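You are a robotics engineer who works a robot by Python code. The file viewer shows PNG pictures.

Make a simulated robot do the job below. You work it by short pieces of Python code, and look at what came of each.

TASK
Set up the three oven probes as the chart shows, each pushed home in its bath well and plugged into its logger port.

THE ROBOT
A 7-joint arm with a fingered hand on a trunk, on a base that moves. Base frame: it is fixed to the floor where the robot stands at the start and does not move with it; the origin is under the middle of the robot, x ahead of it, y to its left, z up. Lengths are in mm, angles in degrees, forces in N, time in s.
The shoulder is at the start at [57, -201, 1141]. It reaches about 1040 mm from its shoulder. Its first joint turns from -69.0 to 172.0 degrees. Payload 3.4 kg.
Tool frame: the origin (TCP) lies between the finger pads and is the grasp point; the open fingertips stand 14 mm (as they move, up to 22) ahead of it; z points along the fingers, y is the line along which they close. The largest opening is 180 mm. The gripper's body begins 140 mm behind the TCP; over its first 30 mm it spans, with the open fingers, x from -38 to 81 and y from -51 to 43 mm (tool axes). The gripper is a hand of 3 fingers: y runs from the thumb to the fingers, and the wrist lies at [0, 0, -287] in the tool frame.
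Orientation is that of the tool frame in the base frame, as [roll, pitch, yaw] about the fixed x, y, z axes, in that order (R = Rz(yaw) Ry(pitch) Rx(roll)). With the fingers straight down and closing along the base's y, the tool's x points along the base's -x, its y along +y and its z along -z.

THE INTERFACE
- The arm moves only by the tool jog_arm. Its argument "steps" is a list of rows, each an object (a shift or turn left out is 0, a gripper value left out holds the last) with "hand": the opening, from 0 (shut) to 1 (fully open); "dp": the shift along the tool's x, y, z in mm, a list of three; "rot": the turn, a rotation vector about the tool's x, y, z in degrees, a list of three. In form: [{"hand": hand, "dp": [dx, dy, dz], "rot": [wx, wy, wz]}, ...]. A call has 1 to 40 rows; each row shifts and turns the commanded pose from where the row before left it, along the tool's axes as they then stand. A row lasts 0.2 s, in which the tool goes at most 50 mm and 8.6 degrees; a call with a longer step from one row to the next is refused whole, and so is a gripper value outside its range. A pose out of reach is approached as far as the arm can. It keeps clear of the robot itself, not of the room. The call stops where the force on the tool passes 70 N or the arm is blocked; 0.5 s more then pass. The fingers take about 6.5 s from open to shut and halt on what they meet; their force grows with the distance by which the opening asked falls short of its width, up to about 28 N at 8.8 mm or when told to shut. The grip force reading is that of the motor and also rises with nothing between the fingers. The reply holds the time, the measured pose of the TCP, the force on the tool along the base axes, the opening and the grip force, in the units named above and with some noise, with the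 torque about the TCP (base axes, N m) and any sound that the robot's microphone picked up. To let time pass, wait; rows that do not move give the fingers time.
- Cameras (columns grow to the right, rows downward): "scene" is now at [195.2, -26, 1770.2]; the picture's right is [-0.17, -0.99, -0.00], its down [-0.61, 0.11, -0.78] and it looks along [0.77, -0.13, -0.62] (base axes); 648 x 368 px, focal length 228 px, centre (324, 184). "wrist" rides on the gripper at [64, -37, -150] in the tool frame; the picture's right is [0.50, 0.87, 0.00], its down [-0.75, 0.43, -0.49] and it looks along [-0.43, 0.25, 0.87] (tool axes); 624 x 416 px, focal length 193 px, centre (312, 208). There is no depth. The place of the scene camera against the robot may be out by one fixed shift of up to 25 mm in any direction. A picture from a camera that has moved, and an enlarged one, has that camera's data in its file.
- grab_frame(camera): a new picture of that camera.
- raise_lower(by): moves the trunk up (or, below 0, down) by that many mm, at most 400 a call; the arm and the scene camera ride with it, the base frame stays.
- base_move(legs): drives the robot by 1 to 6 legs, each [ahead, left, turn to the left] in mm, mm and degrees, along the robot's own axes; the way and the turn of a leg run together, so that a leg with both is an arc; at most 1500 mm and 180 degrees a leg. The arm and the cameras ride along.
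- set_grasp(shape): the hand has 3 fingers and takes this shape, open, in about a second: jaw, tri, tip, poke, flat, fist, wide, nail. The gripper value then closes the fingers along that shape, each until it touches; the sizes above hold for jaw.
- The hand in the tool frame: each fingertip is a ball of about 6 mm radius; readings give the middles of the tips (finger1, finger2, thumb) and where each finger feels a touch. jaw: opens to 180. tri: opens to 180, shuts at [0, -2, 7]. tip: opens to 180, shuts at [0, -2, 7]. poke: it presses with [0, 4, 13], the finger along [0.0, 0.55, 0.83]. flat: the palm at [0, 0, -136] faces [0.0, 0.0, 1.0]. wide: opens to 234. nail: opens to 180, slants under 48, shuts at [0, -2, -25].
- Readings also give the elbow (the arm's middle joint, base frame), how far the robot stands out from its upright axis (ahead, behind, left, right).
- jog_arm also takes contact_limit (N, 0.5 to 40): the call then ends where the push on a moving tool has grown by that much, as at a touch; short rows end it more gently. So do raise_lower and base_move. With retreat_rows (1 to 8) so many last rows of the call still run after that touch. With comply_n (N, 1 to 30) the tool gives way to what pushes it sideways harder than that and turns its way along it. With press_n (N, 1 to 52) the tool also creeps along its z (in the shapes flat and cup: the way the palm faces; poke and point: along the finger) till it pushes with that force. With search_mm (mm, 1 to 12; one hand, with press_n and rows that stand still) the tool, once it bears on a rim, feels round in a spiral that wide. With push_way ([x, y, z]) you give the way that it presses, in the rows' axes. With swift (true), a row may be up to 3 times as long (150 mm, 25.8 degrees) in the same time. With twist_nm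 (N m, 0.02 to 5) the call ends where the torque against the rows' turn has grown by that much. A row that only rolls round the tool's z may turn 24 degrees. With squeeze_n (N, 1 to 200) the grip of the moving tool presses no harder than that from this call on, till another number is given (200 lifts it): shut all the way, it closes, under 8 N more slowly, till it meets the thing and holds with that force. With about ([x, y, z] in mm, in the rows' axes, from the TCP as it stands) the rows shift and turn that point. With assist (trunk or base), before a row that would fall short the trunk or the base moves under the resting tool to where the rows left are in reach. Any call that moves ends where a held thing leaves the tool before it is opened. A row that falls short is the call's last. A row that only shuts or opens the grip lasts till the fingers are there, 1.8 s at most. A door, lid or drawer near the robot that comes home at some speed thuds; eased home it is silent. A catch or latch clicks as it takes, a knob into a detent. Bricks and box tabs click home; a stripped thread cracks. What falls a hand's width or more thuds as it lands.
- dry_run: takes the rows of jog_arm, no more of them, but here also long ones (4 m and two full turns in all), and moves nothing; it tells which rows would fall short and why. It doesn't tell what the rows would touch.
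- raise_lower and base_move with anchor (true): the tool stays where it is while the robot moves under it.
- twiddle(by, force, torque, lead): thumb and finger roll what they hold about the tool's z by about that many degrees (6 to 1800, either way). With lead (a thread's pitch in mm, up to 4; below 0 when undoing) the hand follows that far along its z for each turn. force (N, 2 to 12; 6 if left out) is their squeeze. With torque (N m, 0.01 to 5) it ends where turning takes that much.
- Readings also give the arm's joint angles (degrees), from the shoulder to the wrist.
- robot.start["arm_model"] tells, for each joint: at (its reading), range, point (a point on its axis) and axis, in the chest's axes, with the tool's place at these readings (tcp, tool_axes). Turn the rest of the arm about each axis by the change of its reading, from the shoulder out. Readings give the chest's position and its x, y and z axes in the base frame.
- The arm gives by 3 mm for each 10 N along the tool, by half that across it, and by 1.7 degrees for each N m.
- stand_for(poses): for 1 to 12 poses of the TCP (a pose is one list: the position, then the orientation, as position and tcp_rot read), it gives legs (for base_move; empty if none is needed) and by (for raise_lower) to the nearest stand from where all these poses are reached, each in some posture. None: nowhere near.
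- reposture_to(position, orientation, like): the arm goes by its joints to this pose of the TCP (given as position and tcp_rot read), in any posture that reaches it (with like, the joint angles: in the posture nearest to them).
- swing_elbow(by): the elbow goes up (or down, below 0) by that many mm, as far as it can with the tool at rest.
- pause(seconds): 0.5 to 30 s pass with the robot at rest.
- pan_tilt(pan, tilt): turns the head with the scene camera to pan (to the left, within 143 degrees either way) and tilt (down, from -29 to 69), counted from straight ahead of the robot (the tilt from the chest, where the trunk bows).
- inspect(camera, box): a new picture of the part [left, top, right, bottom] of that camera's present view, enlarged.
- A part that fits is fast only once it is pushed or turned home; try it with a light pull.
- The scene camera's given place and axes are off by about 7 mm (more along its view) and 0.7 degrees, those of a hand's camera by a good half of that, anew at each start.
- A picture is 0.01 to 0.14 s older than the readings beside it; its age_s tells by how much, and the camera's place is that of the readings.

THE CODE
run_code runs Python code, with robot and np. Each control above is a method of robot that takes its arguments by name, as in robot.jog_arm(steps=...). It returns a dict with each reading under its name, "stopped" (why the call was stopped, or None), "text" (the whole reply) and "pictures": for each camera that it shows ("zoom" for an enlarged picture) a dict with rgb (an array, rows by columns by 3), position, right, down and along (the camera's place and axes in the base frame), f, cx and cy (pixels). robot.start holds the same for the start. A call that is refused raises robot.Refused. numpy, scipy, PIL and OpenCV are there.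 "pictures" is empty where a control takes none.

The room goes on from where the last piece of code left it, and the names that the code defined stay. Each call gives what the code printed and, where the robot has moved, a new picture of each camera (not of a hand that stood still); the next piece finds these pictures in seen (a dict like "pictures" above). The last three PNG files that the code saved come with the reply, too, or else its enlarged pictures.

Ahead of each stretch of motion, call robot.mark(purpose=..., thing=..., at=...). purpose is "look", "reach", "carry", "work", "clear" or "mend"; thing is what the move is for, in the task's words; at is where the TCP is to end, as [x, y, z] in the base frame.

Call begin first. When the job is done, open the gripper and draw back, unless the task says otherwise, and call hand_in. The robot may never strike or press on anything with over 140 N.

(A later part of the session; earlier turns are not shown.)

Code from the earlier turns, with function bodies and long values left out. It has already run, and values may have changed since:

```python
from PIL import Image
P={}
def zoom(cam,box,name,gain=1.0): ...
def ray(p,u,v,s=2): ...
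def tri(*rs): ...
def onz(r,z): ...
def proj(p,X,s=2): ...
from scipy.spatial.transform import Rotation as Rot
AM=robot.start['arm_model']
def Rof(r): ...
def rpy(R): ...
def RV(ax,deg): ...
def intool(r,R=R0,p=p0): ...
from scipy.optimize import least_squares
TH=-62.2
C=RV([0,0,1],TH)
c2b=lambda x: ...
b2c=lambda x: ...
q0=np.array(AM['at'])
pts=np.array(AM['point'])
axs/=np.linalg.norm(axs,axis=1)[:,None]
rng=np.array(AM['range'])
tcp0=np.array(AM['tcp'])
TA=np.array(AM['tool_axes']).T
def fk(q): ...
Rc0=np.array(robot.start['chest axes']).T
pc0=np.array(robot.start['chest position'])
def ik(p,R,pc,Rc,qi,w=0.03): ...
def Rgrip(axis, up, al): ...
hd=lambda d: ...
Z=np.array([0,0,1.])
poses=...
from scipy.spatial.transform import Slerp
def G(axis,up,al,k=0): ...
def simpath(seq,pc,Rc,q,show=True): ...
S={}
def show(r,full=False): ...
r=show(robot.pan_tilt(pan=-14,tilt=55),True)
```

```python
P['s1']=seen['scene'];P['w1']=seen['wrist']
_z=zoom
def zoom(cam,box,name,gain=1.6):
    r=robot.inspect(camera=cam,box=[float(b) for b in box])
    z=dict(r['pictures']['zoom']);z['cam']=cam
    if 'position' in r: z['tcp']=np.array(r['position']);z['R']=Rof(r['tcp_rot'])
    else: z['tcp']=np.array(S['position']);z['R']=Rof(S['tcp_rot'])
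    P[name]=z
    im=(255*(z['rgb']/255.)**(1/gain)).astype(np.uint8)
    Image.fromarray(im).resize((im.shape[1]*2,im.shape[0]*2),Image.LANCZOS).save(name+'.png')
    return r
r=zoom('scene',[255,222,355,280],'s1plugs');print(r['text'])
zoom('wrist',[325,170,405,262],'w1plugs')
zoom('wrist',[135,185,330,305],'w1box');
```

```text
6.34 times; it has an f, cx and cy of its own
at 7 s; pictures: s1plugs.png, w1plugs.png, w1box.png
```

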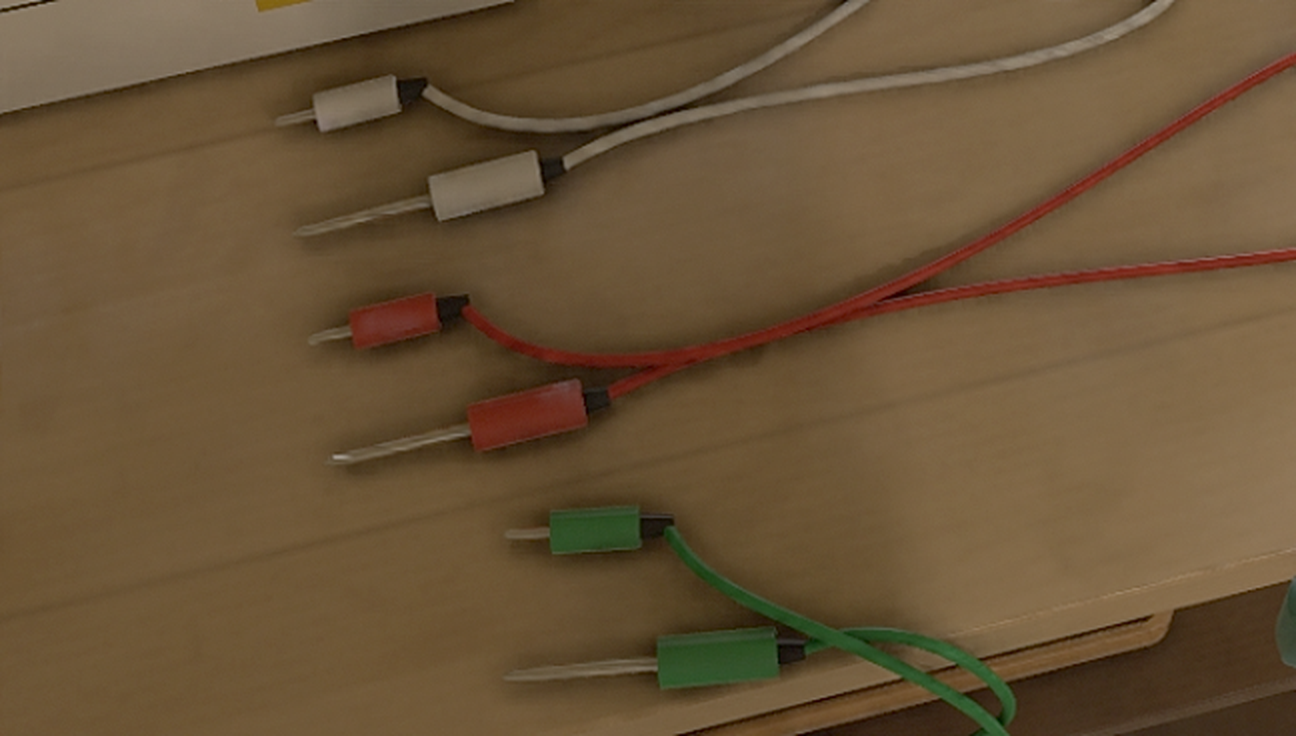

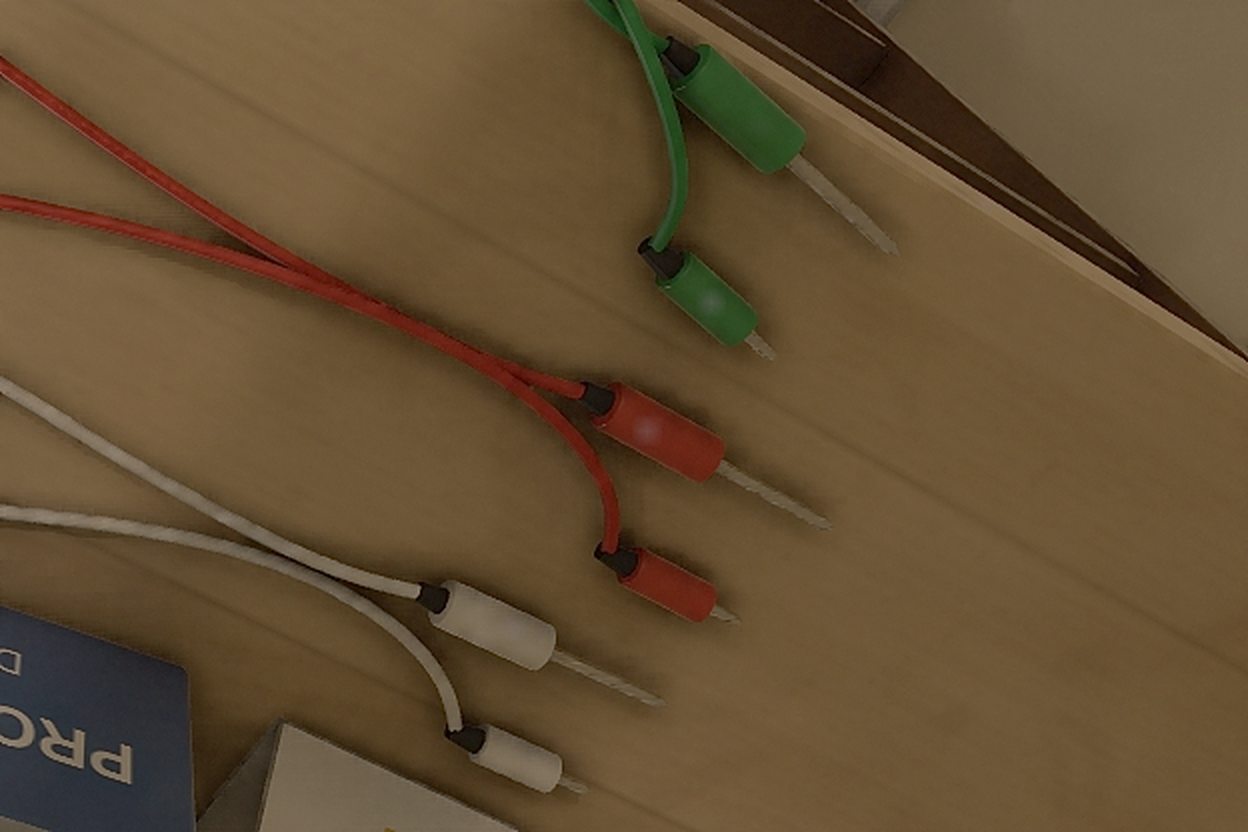

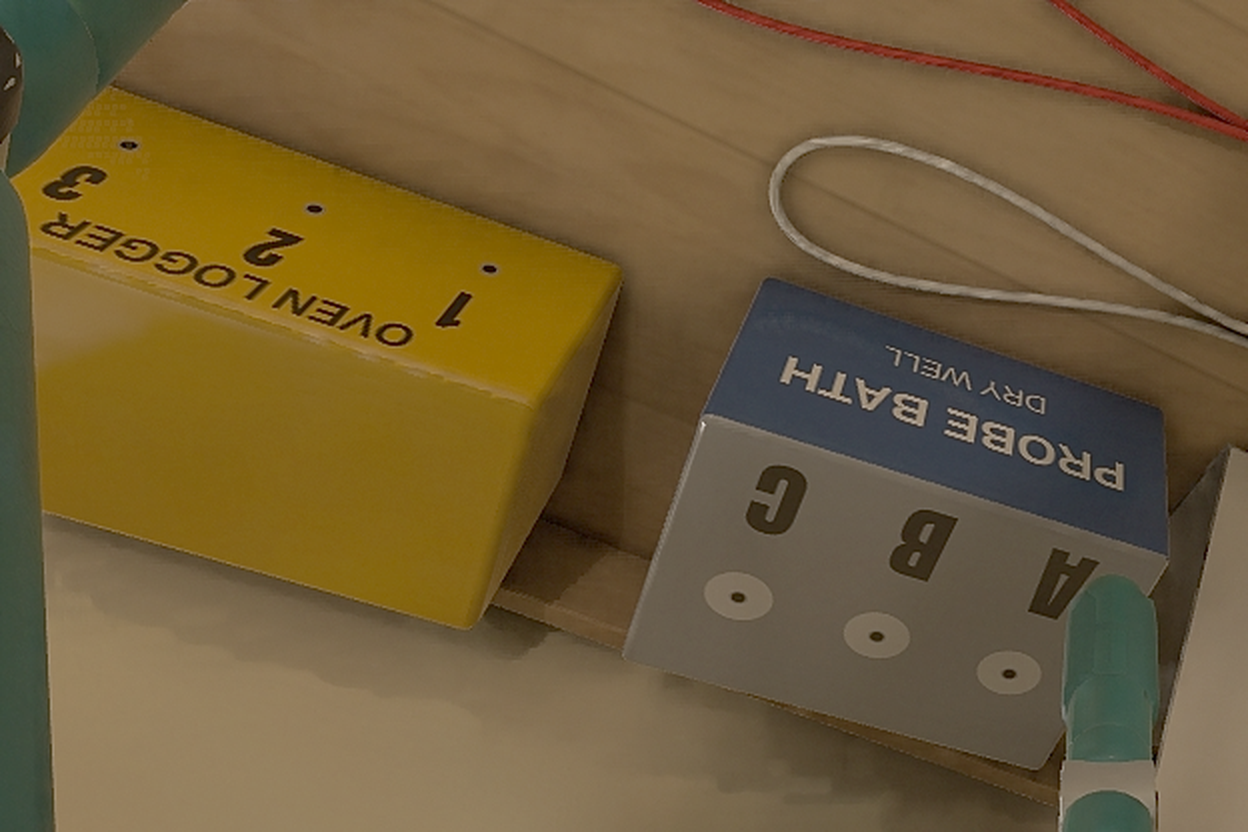

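```python
OBS={
's1plugs':{'wS_t':(275,123),'wS_b':(426,88),'wL_t':(294,234),'wL_b':(565,165),'rS_t':(308,341),'rS_b':(469,305),'rL_t':(327,461),'rL_b':(609,396),'gS_t':(503,535),'gS_b':(673,524),'gL_t':(503,677),'gL_b':(805,650)},
'w1plugs':{'wS_t':(588,791),'wS_b':(449,734),'wL_t':(666,705),'wL_b':(421,592),'rS_t':(741,622),'rS_b':(599,551),'rL_t':(833,528),'rL_b':(584,392),'gS_t':(775,359),'gS_b':(645,246),'gL_t':(898,254),'gL_b':(666,46)},
'w1box':{'A':(1009,674),'B':(876.5,636.5),'C':(738,597.5),'1':(489,269),'2':(314.5,209),'3':(128.5,145.5)},
'w0box':{'A':(691,756),'B':(652,702),'C':(609,643),'1':(700,358),'2':(653,265),'3':(600,162)},
's0box':{'A':(402,126),'B':(469,170),'C':(539,215),'1':(632,471),'2':(724,540),'3':(821,612)}}
for k in OBS['s1plugs']:
    x,e=tri(ray('s1plugs',*OBS['s1plugs'][k]),ray('w1plugs',*OBS['w1plugs'][k]));print(k,b2c(x),e)
for k in OBS['w1box']:
    x,e=tri(ray('w1box',*OBS['w1box'][k]),ray('w0box',*OBS['w0box'][k]));print(k,b2c(x),e)
f=lambda u,v:b2c(onz(ray('s1plugs',u,v),872))
d=lambda a,b:np.linalg.norm(f(*a)-f(*b)).round(1)
print('probe pin',d((503,677),(658,664)),'body',d((658,664),(777,654)),'dia',d((716,632),(720,685)),'boot',d((777,654),(805,650)))
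print('short pin',d((503,535),(550,532)),'body',d((550,532),(640,528)),'dia',d((594,508),(596,552)),'boot',d((640,528),(673,524)))
zoom('scene',[280,160,380,222],'s1box');zoom('wrist',[400,105,490,165],'w1f1');zoom('wrist',[140,110,220,170],'w1th');
```

```text
wS_t [ 592.6 1064.5  862.8] [6.5, 6.5]
wS_b [ 595.3 1014.7  861.1] [7.7, 7.7]
wL_t [ 553.5 1063.3  862.4] [6.0, 6.0]
wL_b [557.  975.7 860.8] [6.0, 6.0]
rS_t [ 518.6 1063.7  860. ] [5.7, 5.7]
rS_b [ 520.2 1013.3  857. ] [6.3, 6.3]
rL_t [ 478.9 1062.7  861.7] [5.0, 5.0]
rL_b [480.6 976.1 856.8] [5.2, 5.2]
gS_t [ 446.3 1014.9  856.1] [4.7, 4.7]
gS_b [438.8 964.8 851.7] [4.4, 4.4]
gL_t [ 405.6 1021.5  856.2] [4.2, 4.2]
gL_b [393.1 934.1 851.1] [3.4, 3.4]
A [699.2 905.5 956.8] [2.9, 2.9]
B [705.2 853.2 957.1] [2.7, 2.7]
C [711.6 801.2 957.2] [2.5, 2.5]
1 [665.  671.5 902.4] [2.8, 2.8]
2 [670.9 612.  902.2] [2.5, 2.5]
3 [676.6 552.3 902.5] [2.3, 2.3]
probe pin 44.4 body 34.2 dia 14.7 boot 8.1
short pin 13.8 body 26.5 dia 12.8 boot 9.7
at 7 s; pictures: s1box.png, w1f1.png, w1th.png
```

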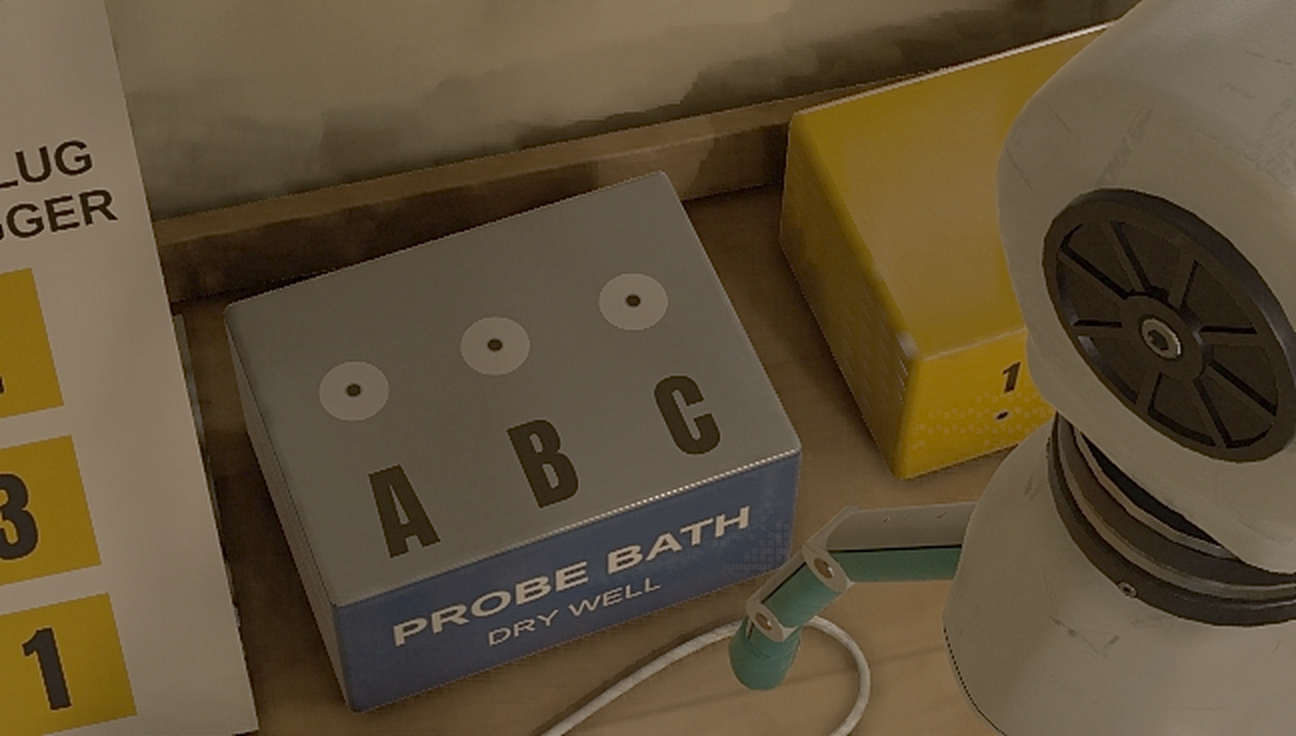

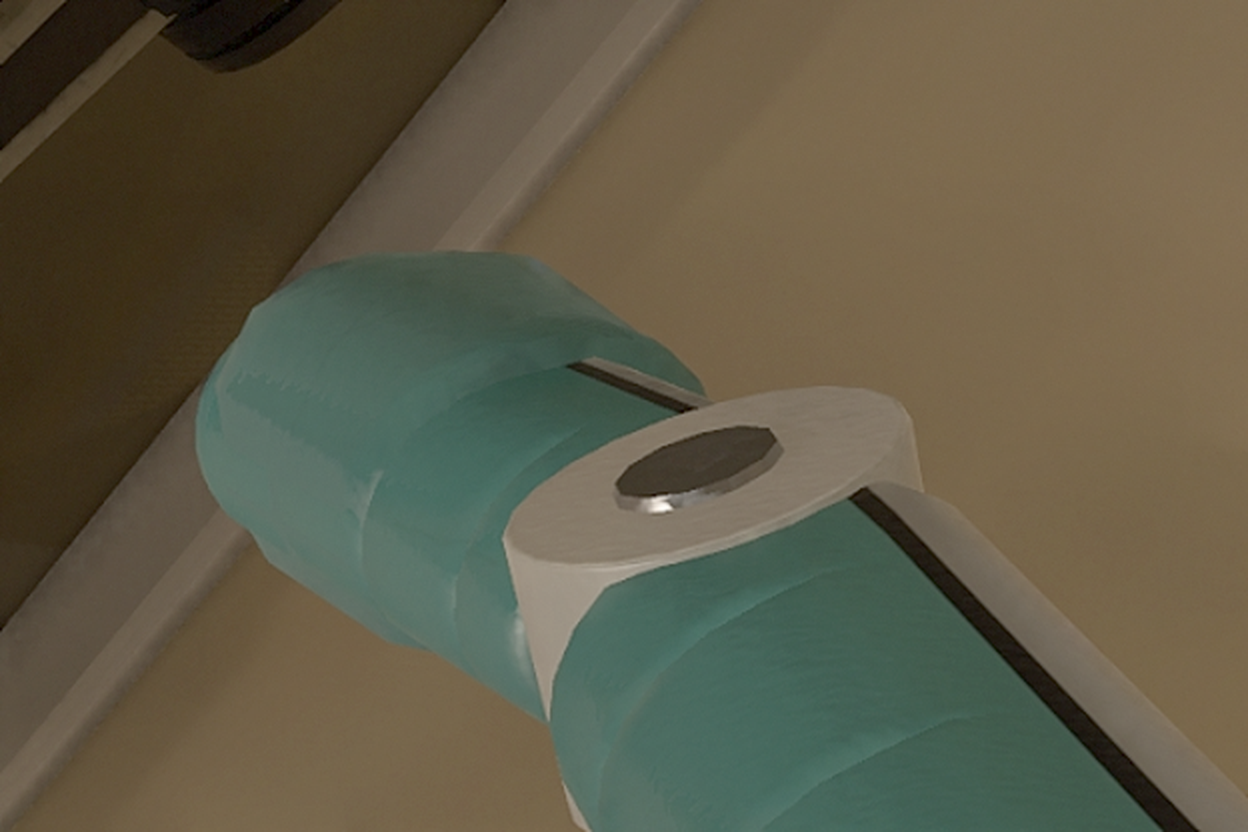

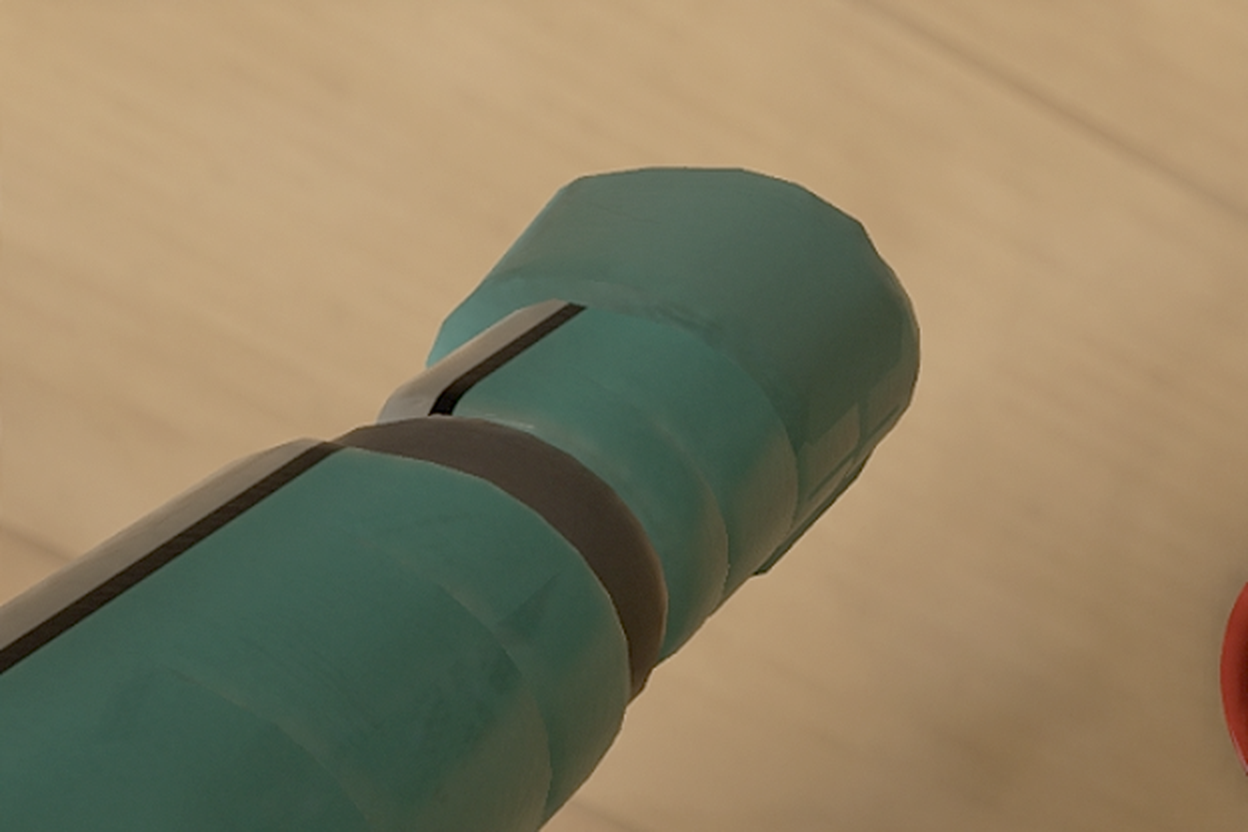

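```python
OBS['s1box']={'A':(353.5,390),'B':(495,345),'C':(633,301),'1':(1002,415)}
OBS['s0plugs']={'wL_t':(620,181),'rL_t':(416,282),'gL_t':(268,468)}
OBS['w0plugs']={'wL_t':(560,530),'rL_t':(849,533),'gL_t':(1135,450)}
def camc(name,cal):
    p=P[name] if isinstance(name,str) else name
    cam=p.get('cam') or ('scene' if name[0]=='s' else 'wrist')
    M=np.c_[p['right'],p['down'],p['along']];U,_,V=np.linalg.svd(M);M=U@V
    c=cal[cam];o=np.array(p['position'])+M@c[:3];M=M@Rot.from_rotvec(np.radians(c[3:6])).as_matrix()
    if isinstance(name,str) and name[1]=='0' and not name[2].isdigit():
        B=RV(Z,cal['b'][2]);o=B@o+[cal['b'][0],cal['b'][1],0];M=B@M
    o=C.T@o;M=C.T@M
    return dict(position=o,right=M[:,0],down=M[:,1],along=M[:,2],f=p['f'],cx=p['cx'],cy=p['cy'])
CAL={'scene':np.zeros(6),'wrist':np.zeros(6),'b':np.zeros(3)}
PT={}
EXTRA=[]
def ba(verbose=True):
    global CAL
    keys=sorted({k for o in OBS.values() for k in o if sum(k in oo for oo in OBS.values())>1})
    X0=np.array([tri(*[ray(camc(n,CAL),*o[k]) for n,o in OBS.items() if k in o])[0] for k in keys])
    def un(x): return {'scene':x[:6],'wrist':x[6:12],'b':x[12:15]},dict(zip(keys,x[15:].reshape(-1,3)))
    def f(x,rep=False):
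        cal,X=un(x);res=[]
        for n,o in OBS.items():
            c=camc(n,cal);e=[]
            for k,uv in o.items():
                if k in X:
                    oo,d=ray(c,*uv);v=X[k]-oo;ee=np.cross(v,d);e.append(np.linalg.norm(ee));res+=list(ee/(0.25+np.linalg.norm(v)*0.0007))
            if rep: print(n,np.array(e))
        res+=list(cal['scene']/[12,12,14,.7,.7,.7])+list(cal['wrist']/[3,3,4,.4,.4,.4])+list(cal['b']/[6,6,.4])
        res+=[(X['A'][2]-X['C'][2])/.2,(X['A'][2]-X['B'][2])/.2,(X['1'][2]-X['3'][2])/.2,(X['1'][2]-X['2'][2])/.2]
        for a in 'rg':
            for e in('L_t','S_t','L_b','S_b'): res.append((X[a+e][2]-X['w'+e][2])/.7)
        for a in('wL','wS','rL','rS'): res.append((X[a+'_t'][2]-X[a+'_b'][2])/1.)
        for g in EXTRA: res+=list(g(cal,X))
        return np.array(res)
    s=least_squares(f,np.r_[CAL['scene'],CAL['wrist'],CAL['b'],X0.ravel()])
    CAL,X=un(s.x);PT.update(X)
    if verbose:
        f(s.x,True)
        print({k:np.round(v,2).tolist() for k,v in CAL.items()})
        for k in keys: print(k,X[k])
ba()
cr=lambda n,u,v,s=2:ray(camc(n,CAL),u,v,s)
print('green loop',tri(cr('s0green',622,620),cr('w1',331,127,1)))
print('edge',onz(cr('s1plugs',1200,572),865),onz(cr('s1plugs',640,725),865))
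zoom('scene',[290,250,365,300],'s1green',1.9);zoom('wrist',[215,115,400,260],'w1cords',1.8);zoom('wrist',[320,120,390,200],'w1green',1.9);
```

```text
s1plugs [0.4 1.5 0.5 0.4 0.2 0.9 0.4 0.2 0.1 0.3 0.8 0.5]
w1plugs [0.2 0.7 0.4 0.2 0.1 0.4 0.3 0.1 0.1 0.1 0.3 0.2]
w1box [0.2 0.2 0.2 0.1 0.1 0.2]
w0box [0.3 0.1 0.2 0.3 0.5 0.5]
s0box [0.8 0.7 0.6 1.1 0.7 1.2]
s1box [0.6 0.5 0.5 0.4]
s0plugs [1.  0.9 1.4]
w0plugs [0.2 0.3 0.7]
{'scene': [11.43, -24.56, -29.61, -0.75, -0.6, 0.34], 'wrist': [6.41, 0.37, -5.7, 0.25, 0.24, -0.24], 'b': [-15.4, -5.8, -0.01]}
1 [668.3 674.7 890.5]
2 [675.1 612.9 890.5]
3 [681.8 551.  890.5]
A [701.2 916.5 947.9]
B [708.1 862.7 947.9]
C [715.2 809.1 947.9]
gL_b [386.5 934.6 866. ]
gL_t [ 400.  1024.   865.8]
gS_b [432.8 966.3 863.5]
gS_t [ 441.5 1018.4  863.6]
rL_b [475.7 978.8 866. ]
rL_t [ 475.5 1068.4  866. ]
rS_b [ 516.8 1017.5  863.5]
rS_t [ 516.1 1070.   863.6]
wL_b [554.5 979.9 866. ]
wL_t [ 551.7 1069.6  865.9]
wS_b [ 595.3 1020.7  863.5]
wS_t [ 592.9 1072.4  863.6]
green loop (array([361.6, 848. , 566.9]), [1.3, 1.3])
edge [380.5 812.2 865. ] [376.8 987.  865. ]
at 7 s; pictures: s1green.png, w1cords.png, w1green.png
```

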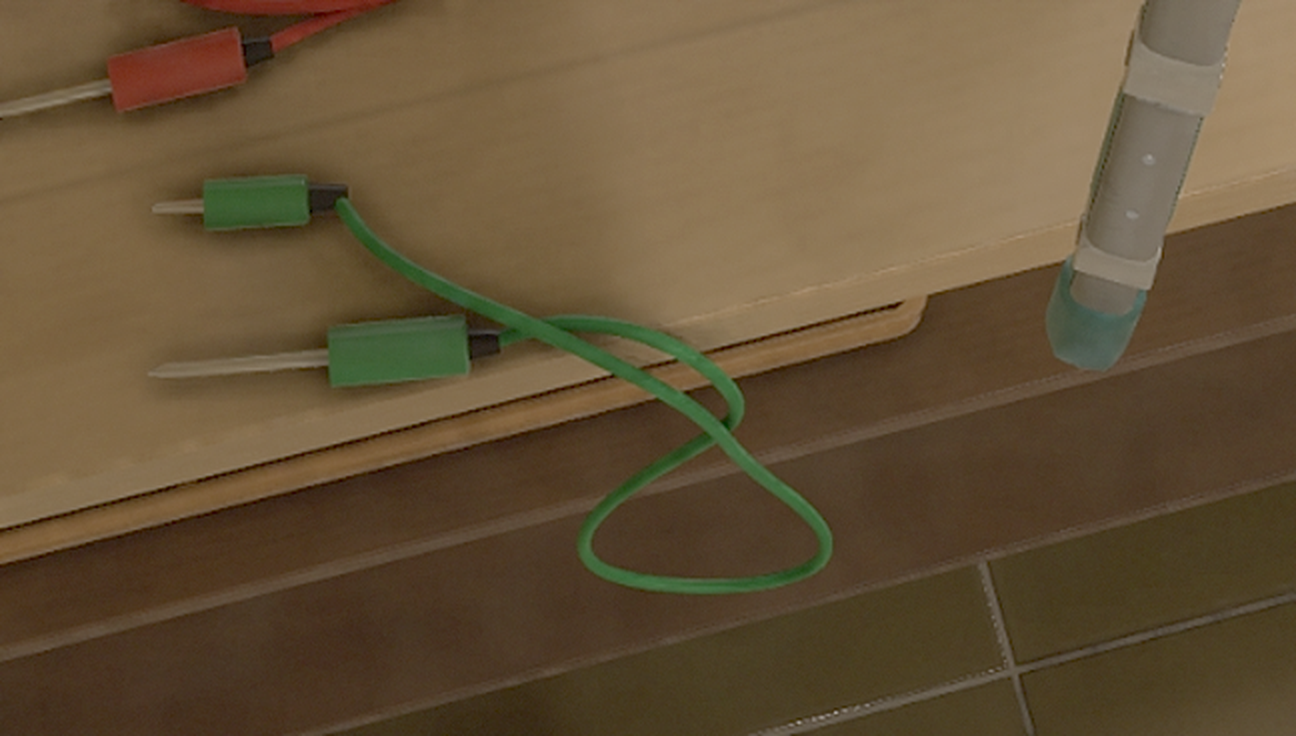

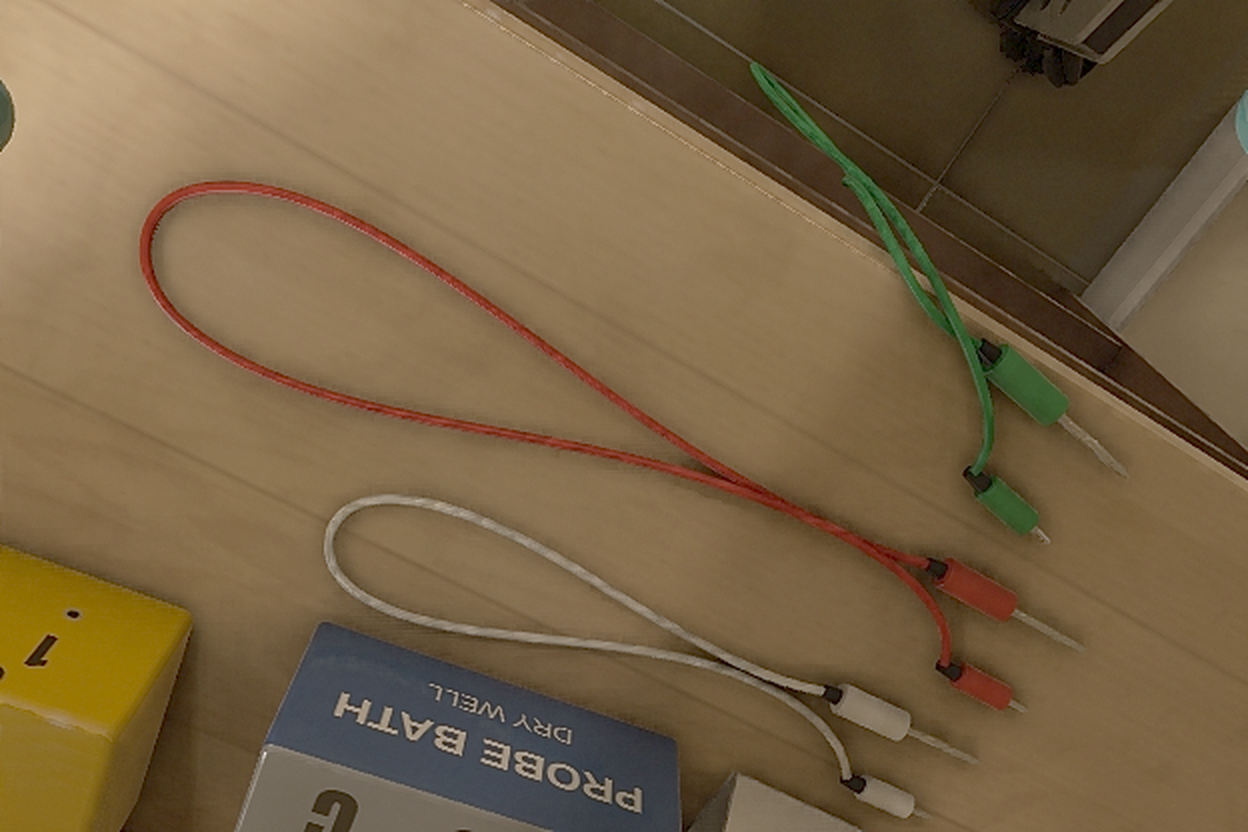

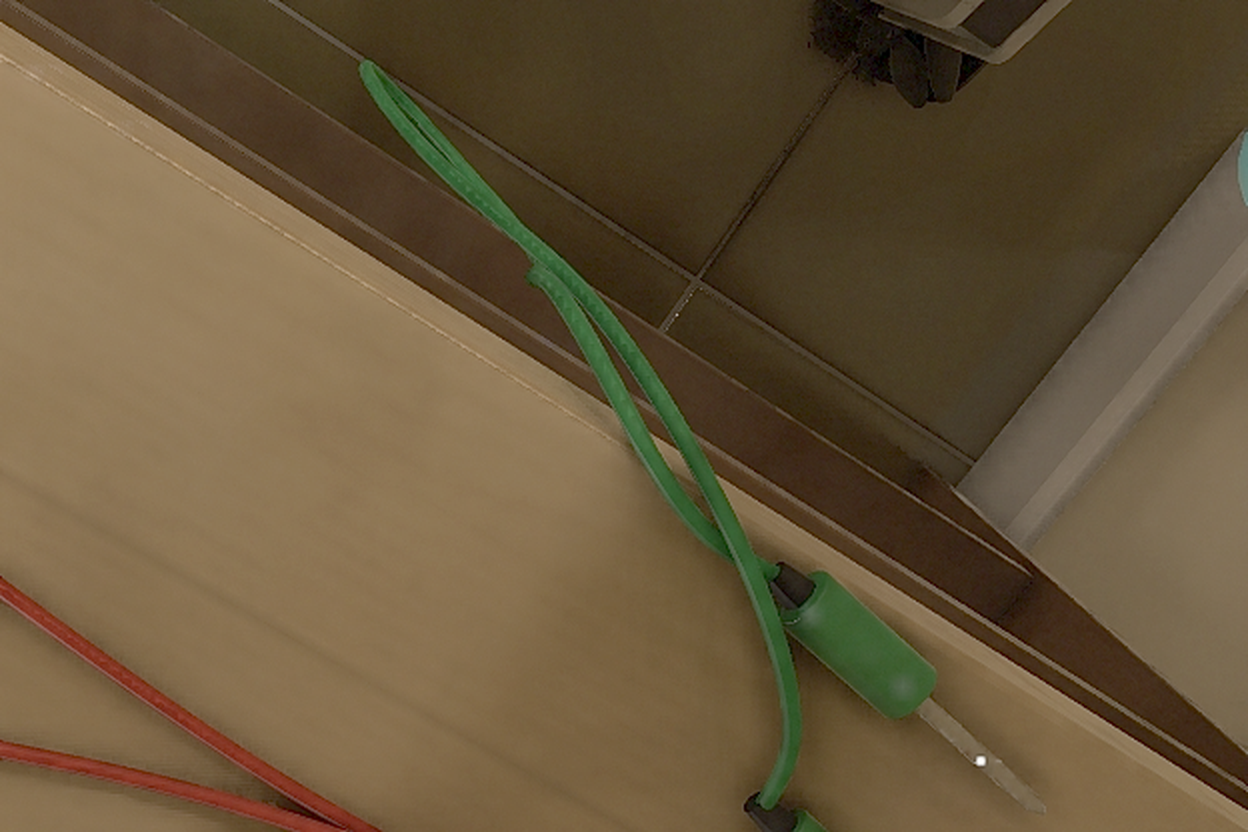

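```python
def pose(): return b2c(S['position']),C.T@Rof(S['tcp_rot'])
def mkrows(way,v=40,w=7.5,start=None):
    # way: list of (p,R,hand or None[,min rows]) in the counter frame
    p,R=start or pose();rows=[]
    for it in way:
        p1,R1,h=np.array(it[0],float),it[1],it[2]
        if R1 is None: R1=R
        ang=np.degrees(Rot.from_matrix(R.T@R1).magnitude())
        n=int(max(1,np.ceil(np.linalg.norm(p1-p)/v),np.ceil(ang/w),it[3] if len(it)>3 else 1))
        sl=Slerp([0,1],Rot.from_matrix([R,R1]));pa,Ra=p,R
        for i in range(1,n+1):
            pb=p+(p1-p)*i/n;Rb=sl(i/n).as_matrix()
            row={'dp':(Ra.T@(pb-pa)).tolist(),'rot':np.degrees(Rot.from_matrix(Ra.T@Rb).as_rotvec()).tolist()}
            if h is not None: row['hand']=float(h/180)
            rows.append(row);pa,Ra=pb,Rb
        p,R=p1,R1
    return rows
def go(way,v=40,w=7.5,full=False,**kw):
    return show(robot.jog_arm(steps=mkrows(way,v,w),**kw),full)
def mark(purpose,thing,p): robot.mark(purpose=purpose,thing=thing,at=c2b(p).round(1).tolist())
Rw=G(hd(91.7),Z,30,-120)
way=[([548,965,925],Rw,24,26)]
print(robot.dry_run(steps=mkrows(way))['text'])
```

```text
every row is in reach
fingertips at the last pose, as now bent (base frame): [[1157.0, -7.0, 1006.0], [1135.0, -115.0, 881.0], [1054.0, 30.0, 881.0]]
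at 7 s; pictures: scene, wrist
```

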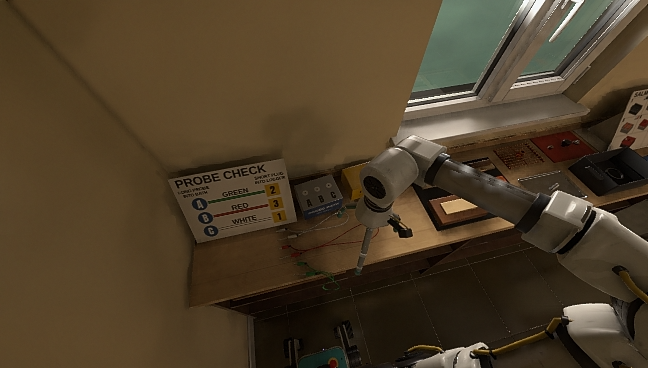

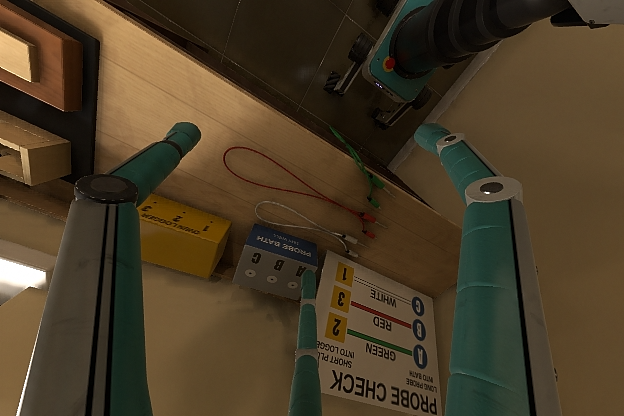

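```python
mark('reach','white probe',[553,997,875])
go(way,full=True)
P['s2']=None
def zat(cam,X,half,name,gain=1.6):
    g=robot.grab_frame(camera=cam)['pictures'][cam];g=dict(g);g['cam']=cam;P[name+'_full']=g
    u,v=proj(camc(g,CAL),X,1);h,wd=g['rgb'].shape[:2];hv=half*h/wd
    u=np.clip(u,half,wd-half);v=np.clip(v,hv,h-hv)
    return zoom(cam,[u-half,v-hv,u+half,v+hv],name,gain)
zat('scene',[550,950,900],60,'s2a');zat('wrist',[530,1020,866],110,'w2a');zat('wrist',pose()[0],52,'w2b');
```

```text
clock: 13.4
position: [1109.3, -33.0, 924.4]
tcp_rot: [138.8, -48.7, 78.5]
contact_force: [-0.6, 0.5, 0.0]
torque: [0.0, 0.01, 0.0]
grip_width: 23.0
grip_force: 0.1
shape: jaw
fingertips: [[16.4, 10.1, 8.1], [-15.9, 8.9, 7.3], [-0.3, -18.0, 7.0]]
joint angles: [-57.0, 129.3, 35.2, 108.3, 4.5, 36.2, 127.2]
elbow: [586.0, -39.6, 1230.9]
joints allow a turn about the tool's z of: [70.0, -310.0]
trunk travel left (down, up): [-249.0, 293.0]
robot x, y, heading: [869.8, 461.7, -61.2]
stands out: [608.0, 281.0, 267.0, 580.0]
chest position: [885.0, 417.5, 1141.8]
chest axes: [[0.4731, -0.8716, -0.1287], [0.8792, 0.4765, 0.0047], [0.0572, -0.1154, 0.9917]]
head pan, tilt: [-13.9, 54.9]
at 13 s; pictures: scene, wrist, s2a.png, w2a.png, w2b.png
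```

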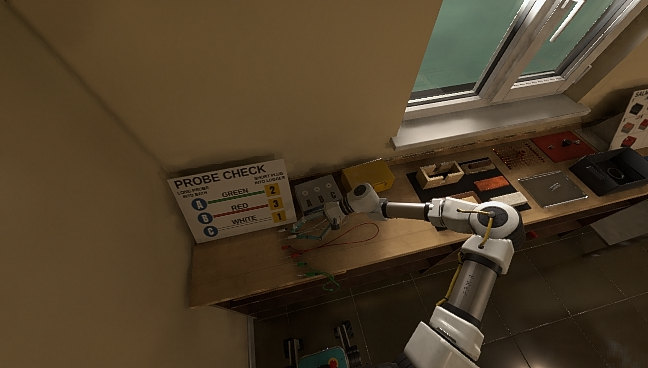

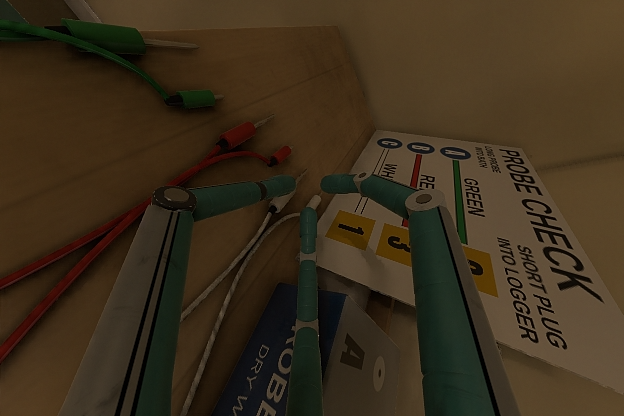

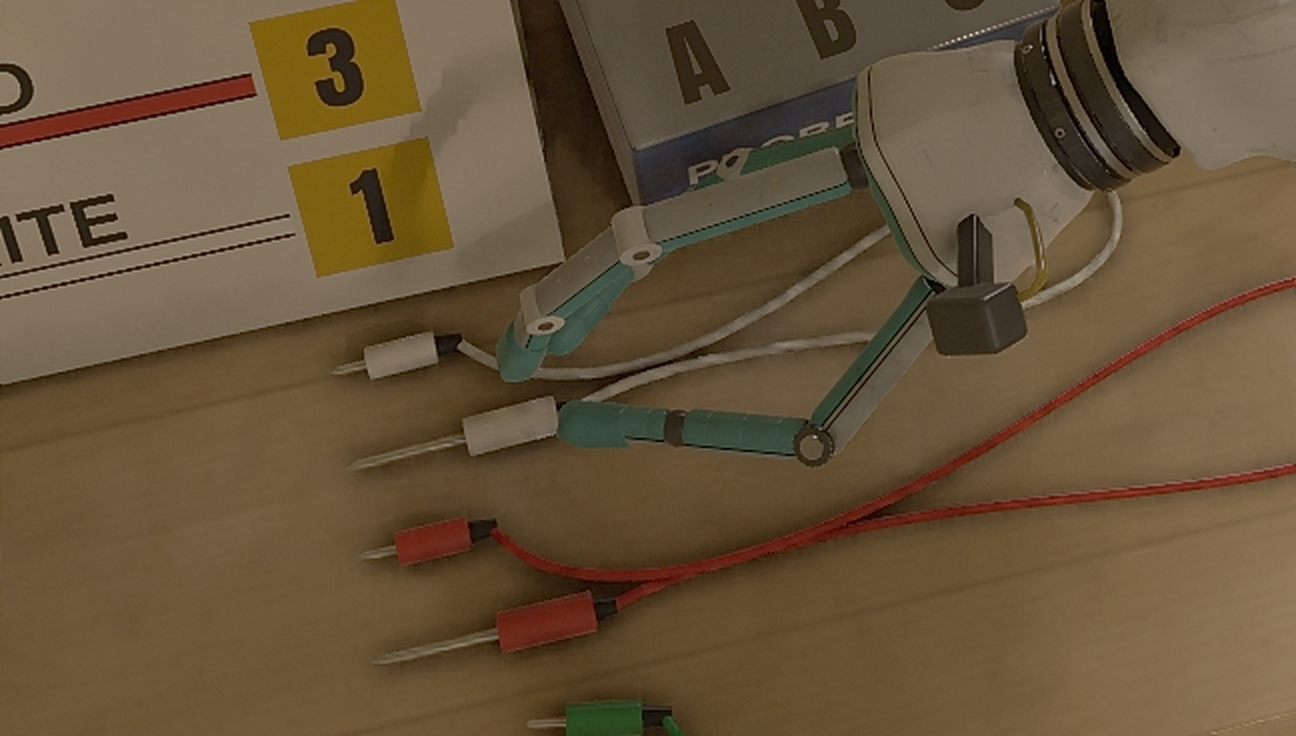

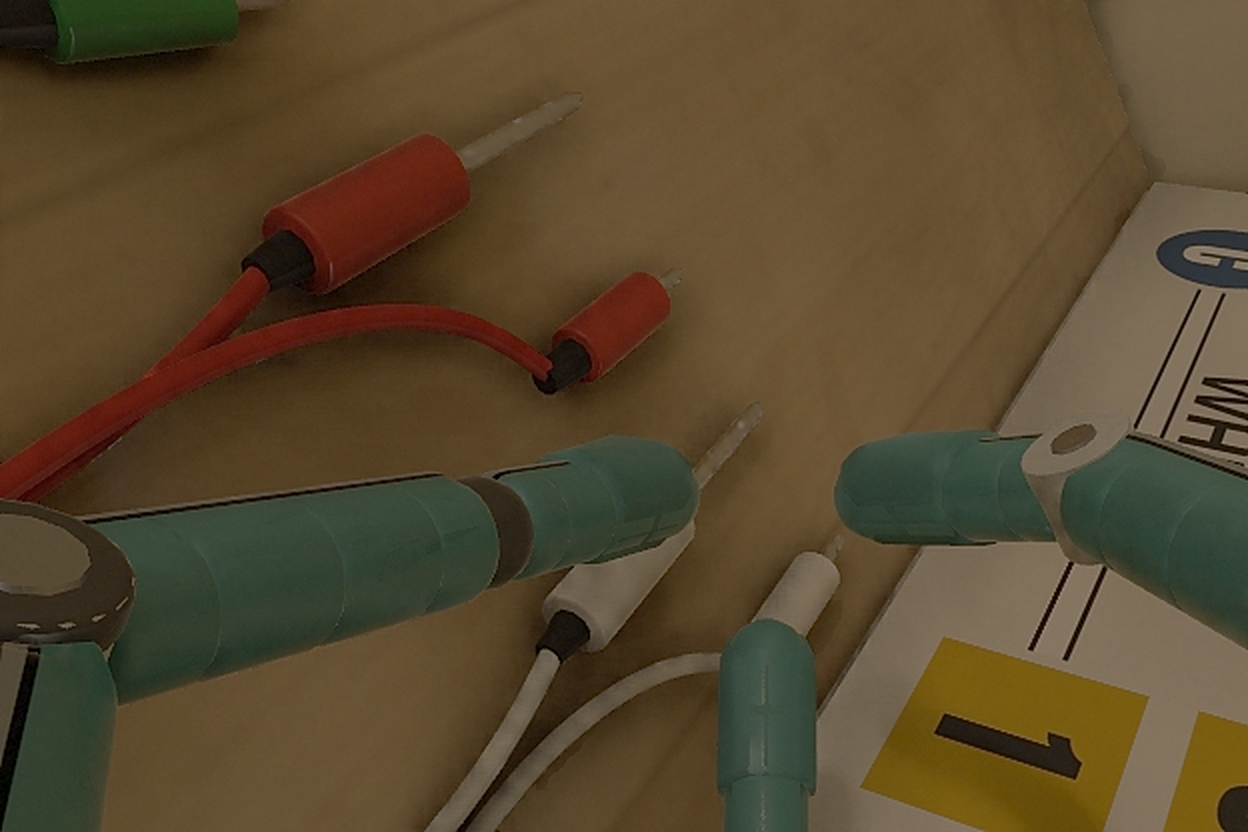

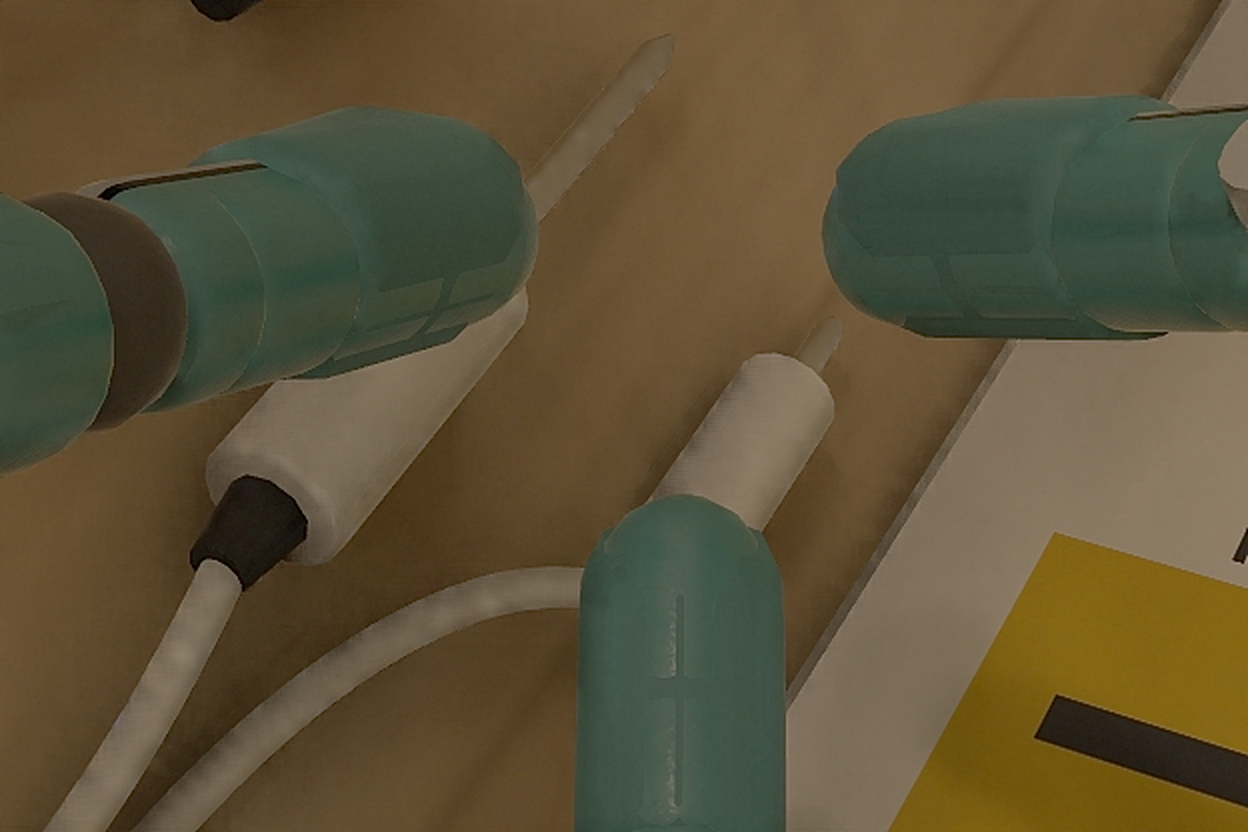

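```python
zoom('wrist',[130,20,300,175],'w2c',1.9);zoom('wrist',[290,200,500,400],'w2d',1.6);zoom('scene',[295,150,400,215],'s2b',1.7);
```

```text
at 13 s; pictures: w2c.png, w2d.png, s2b.png
```

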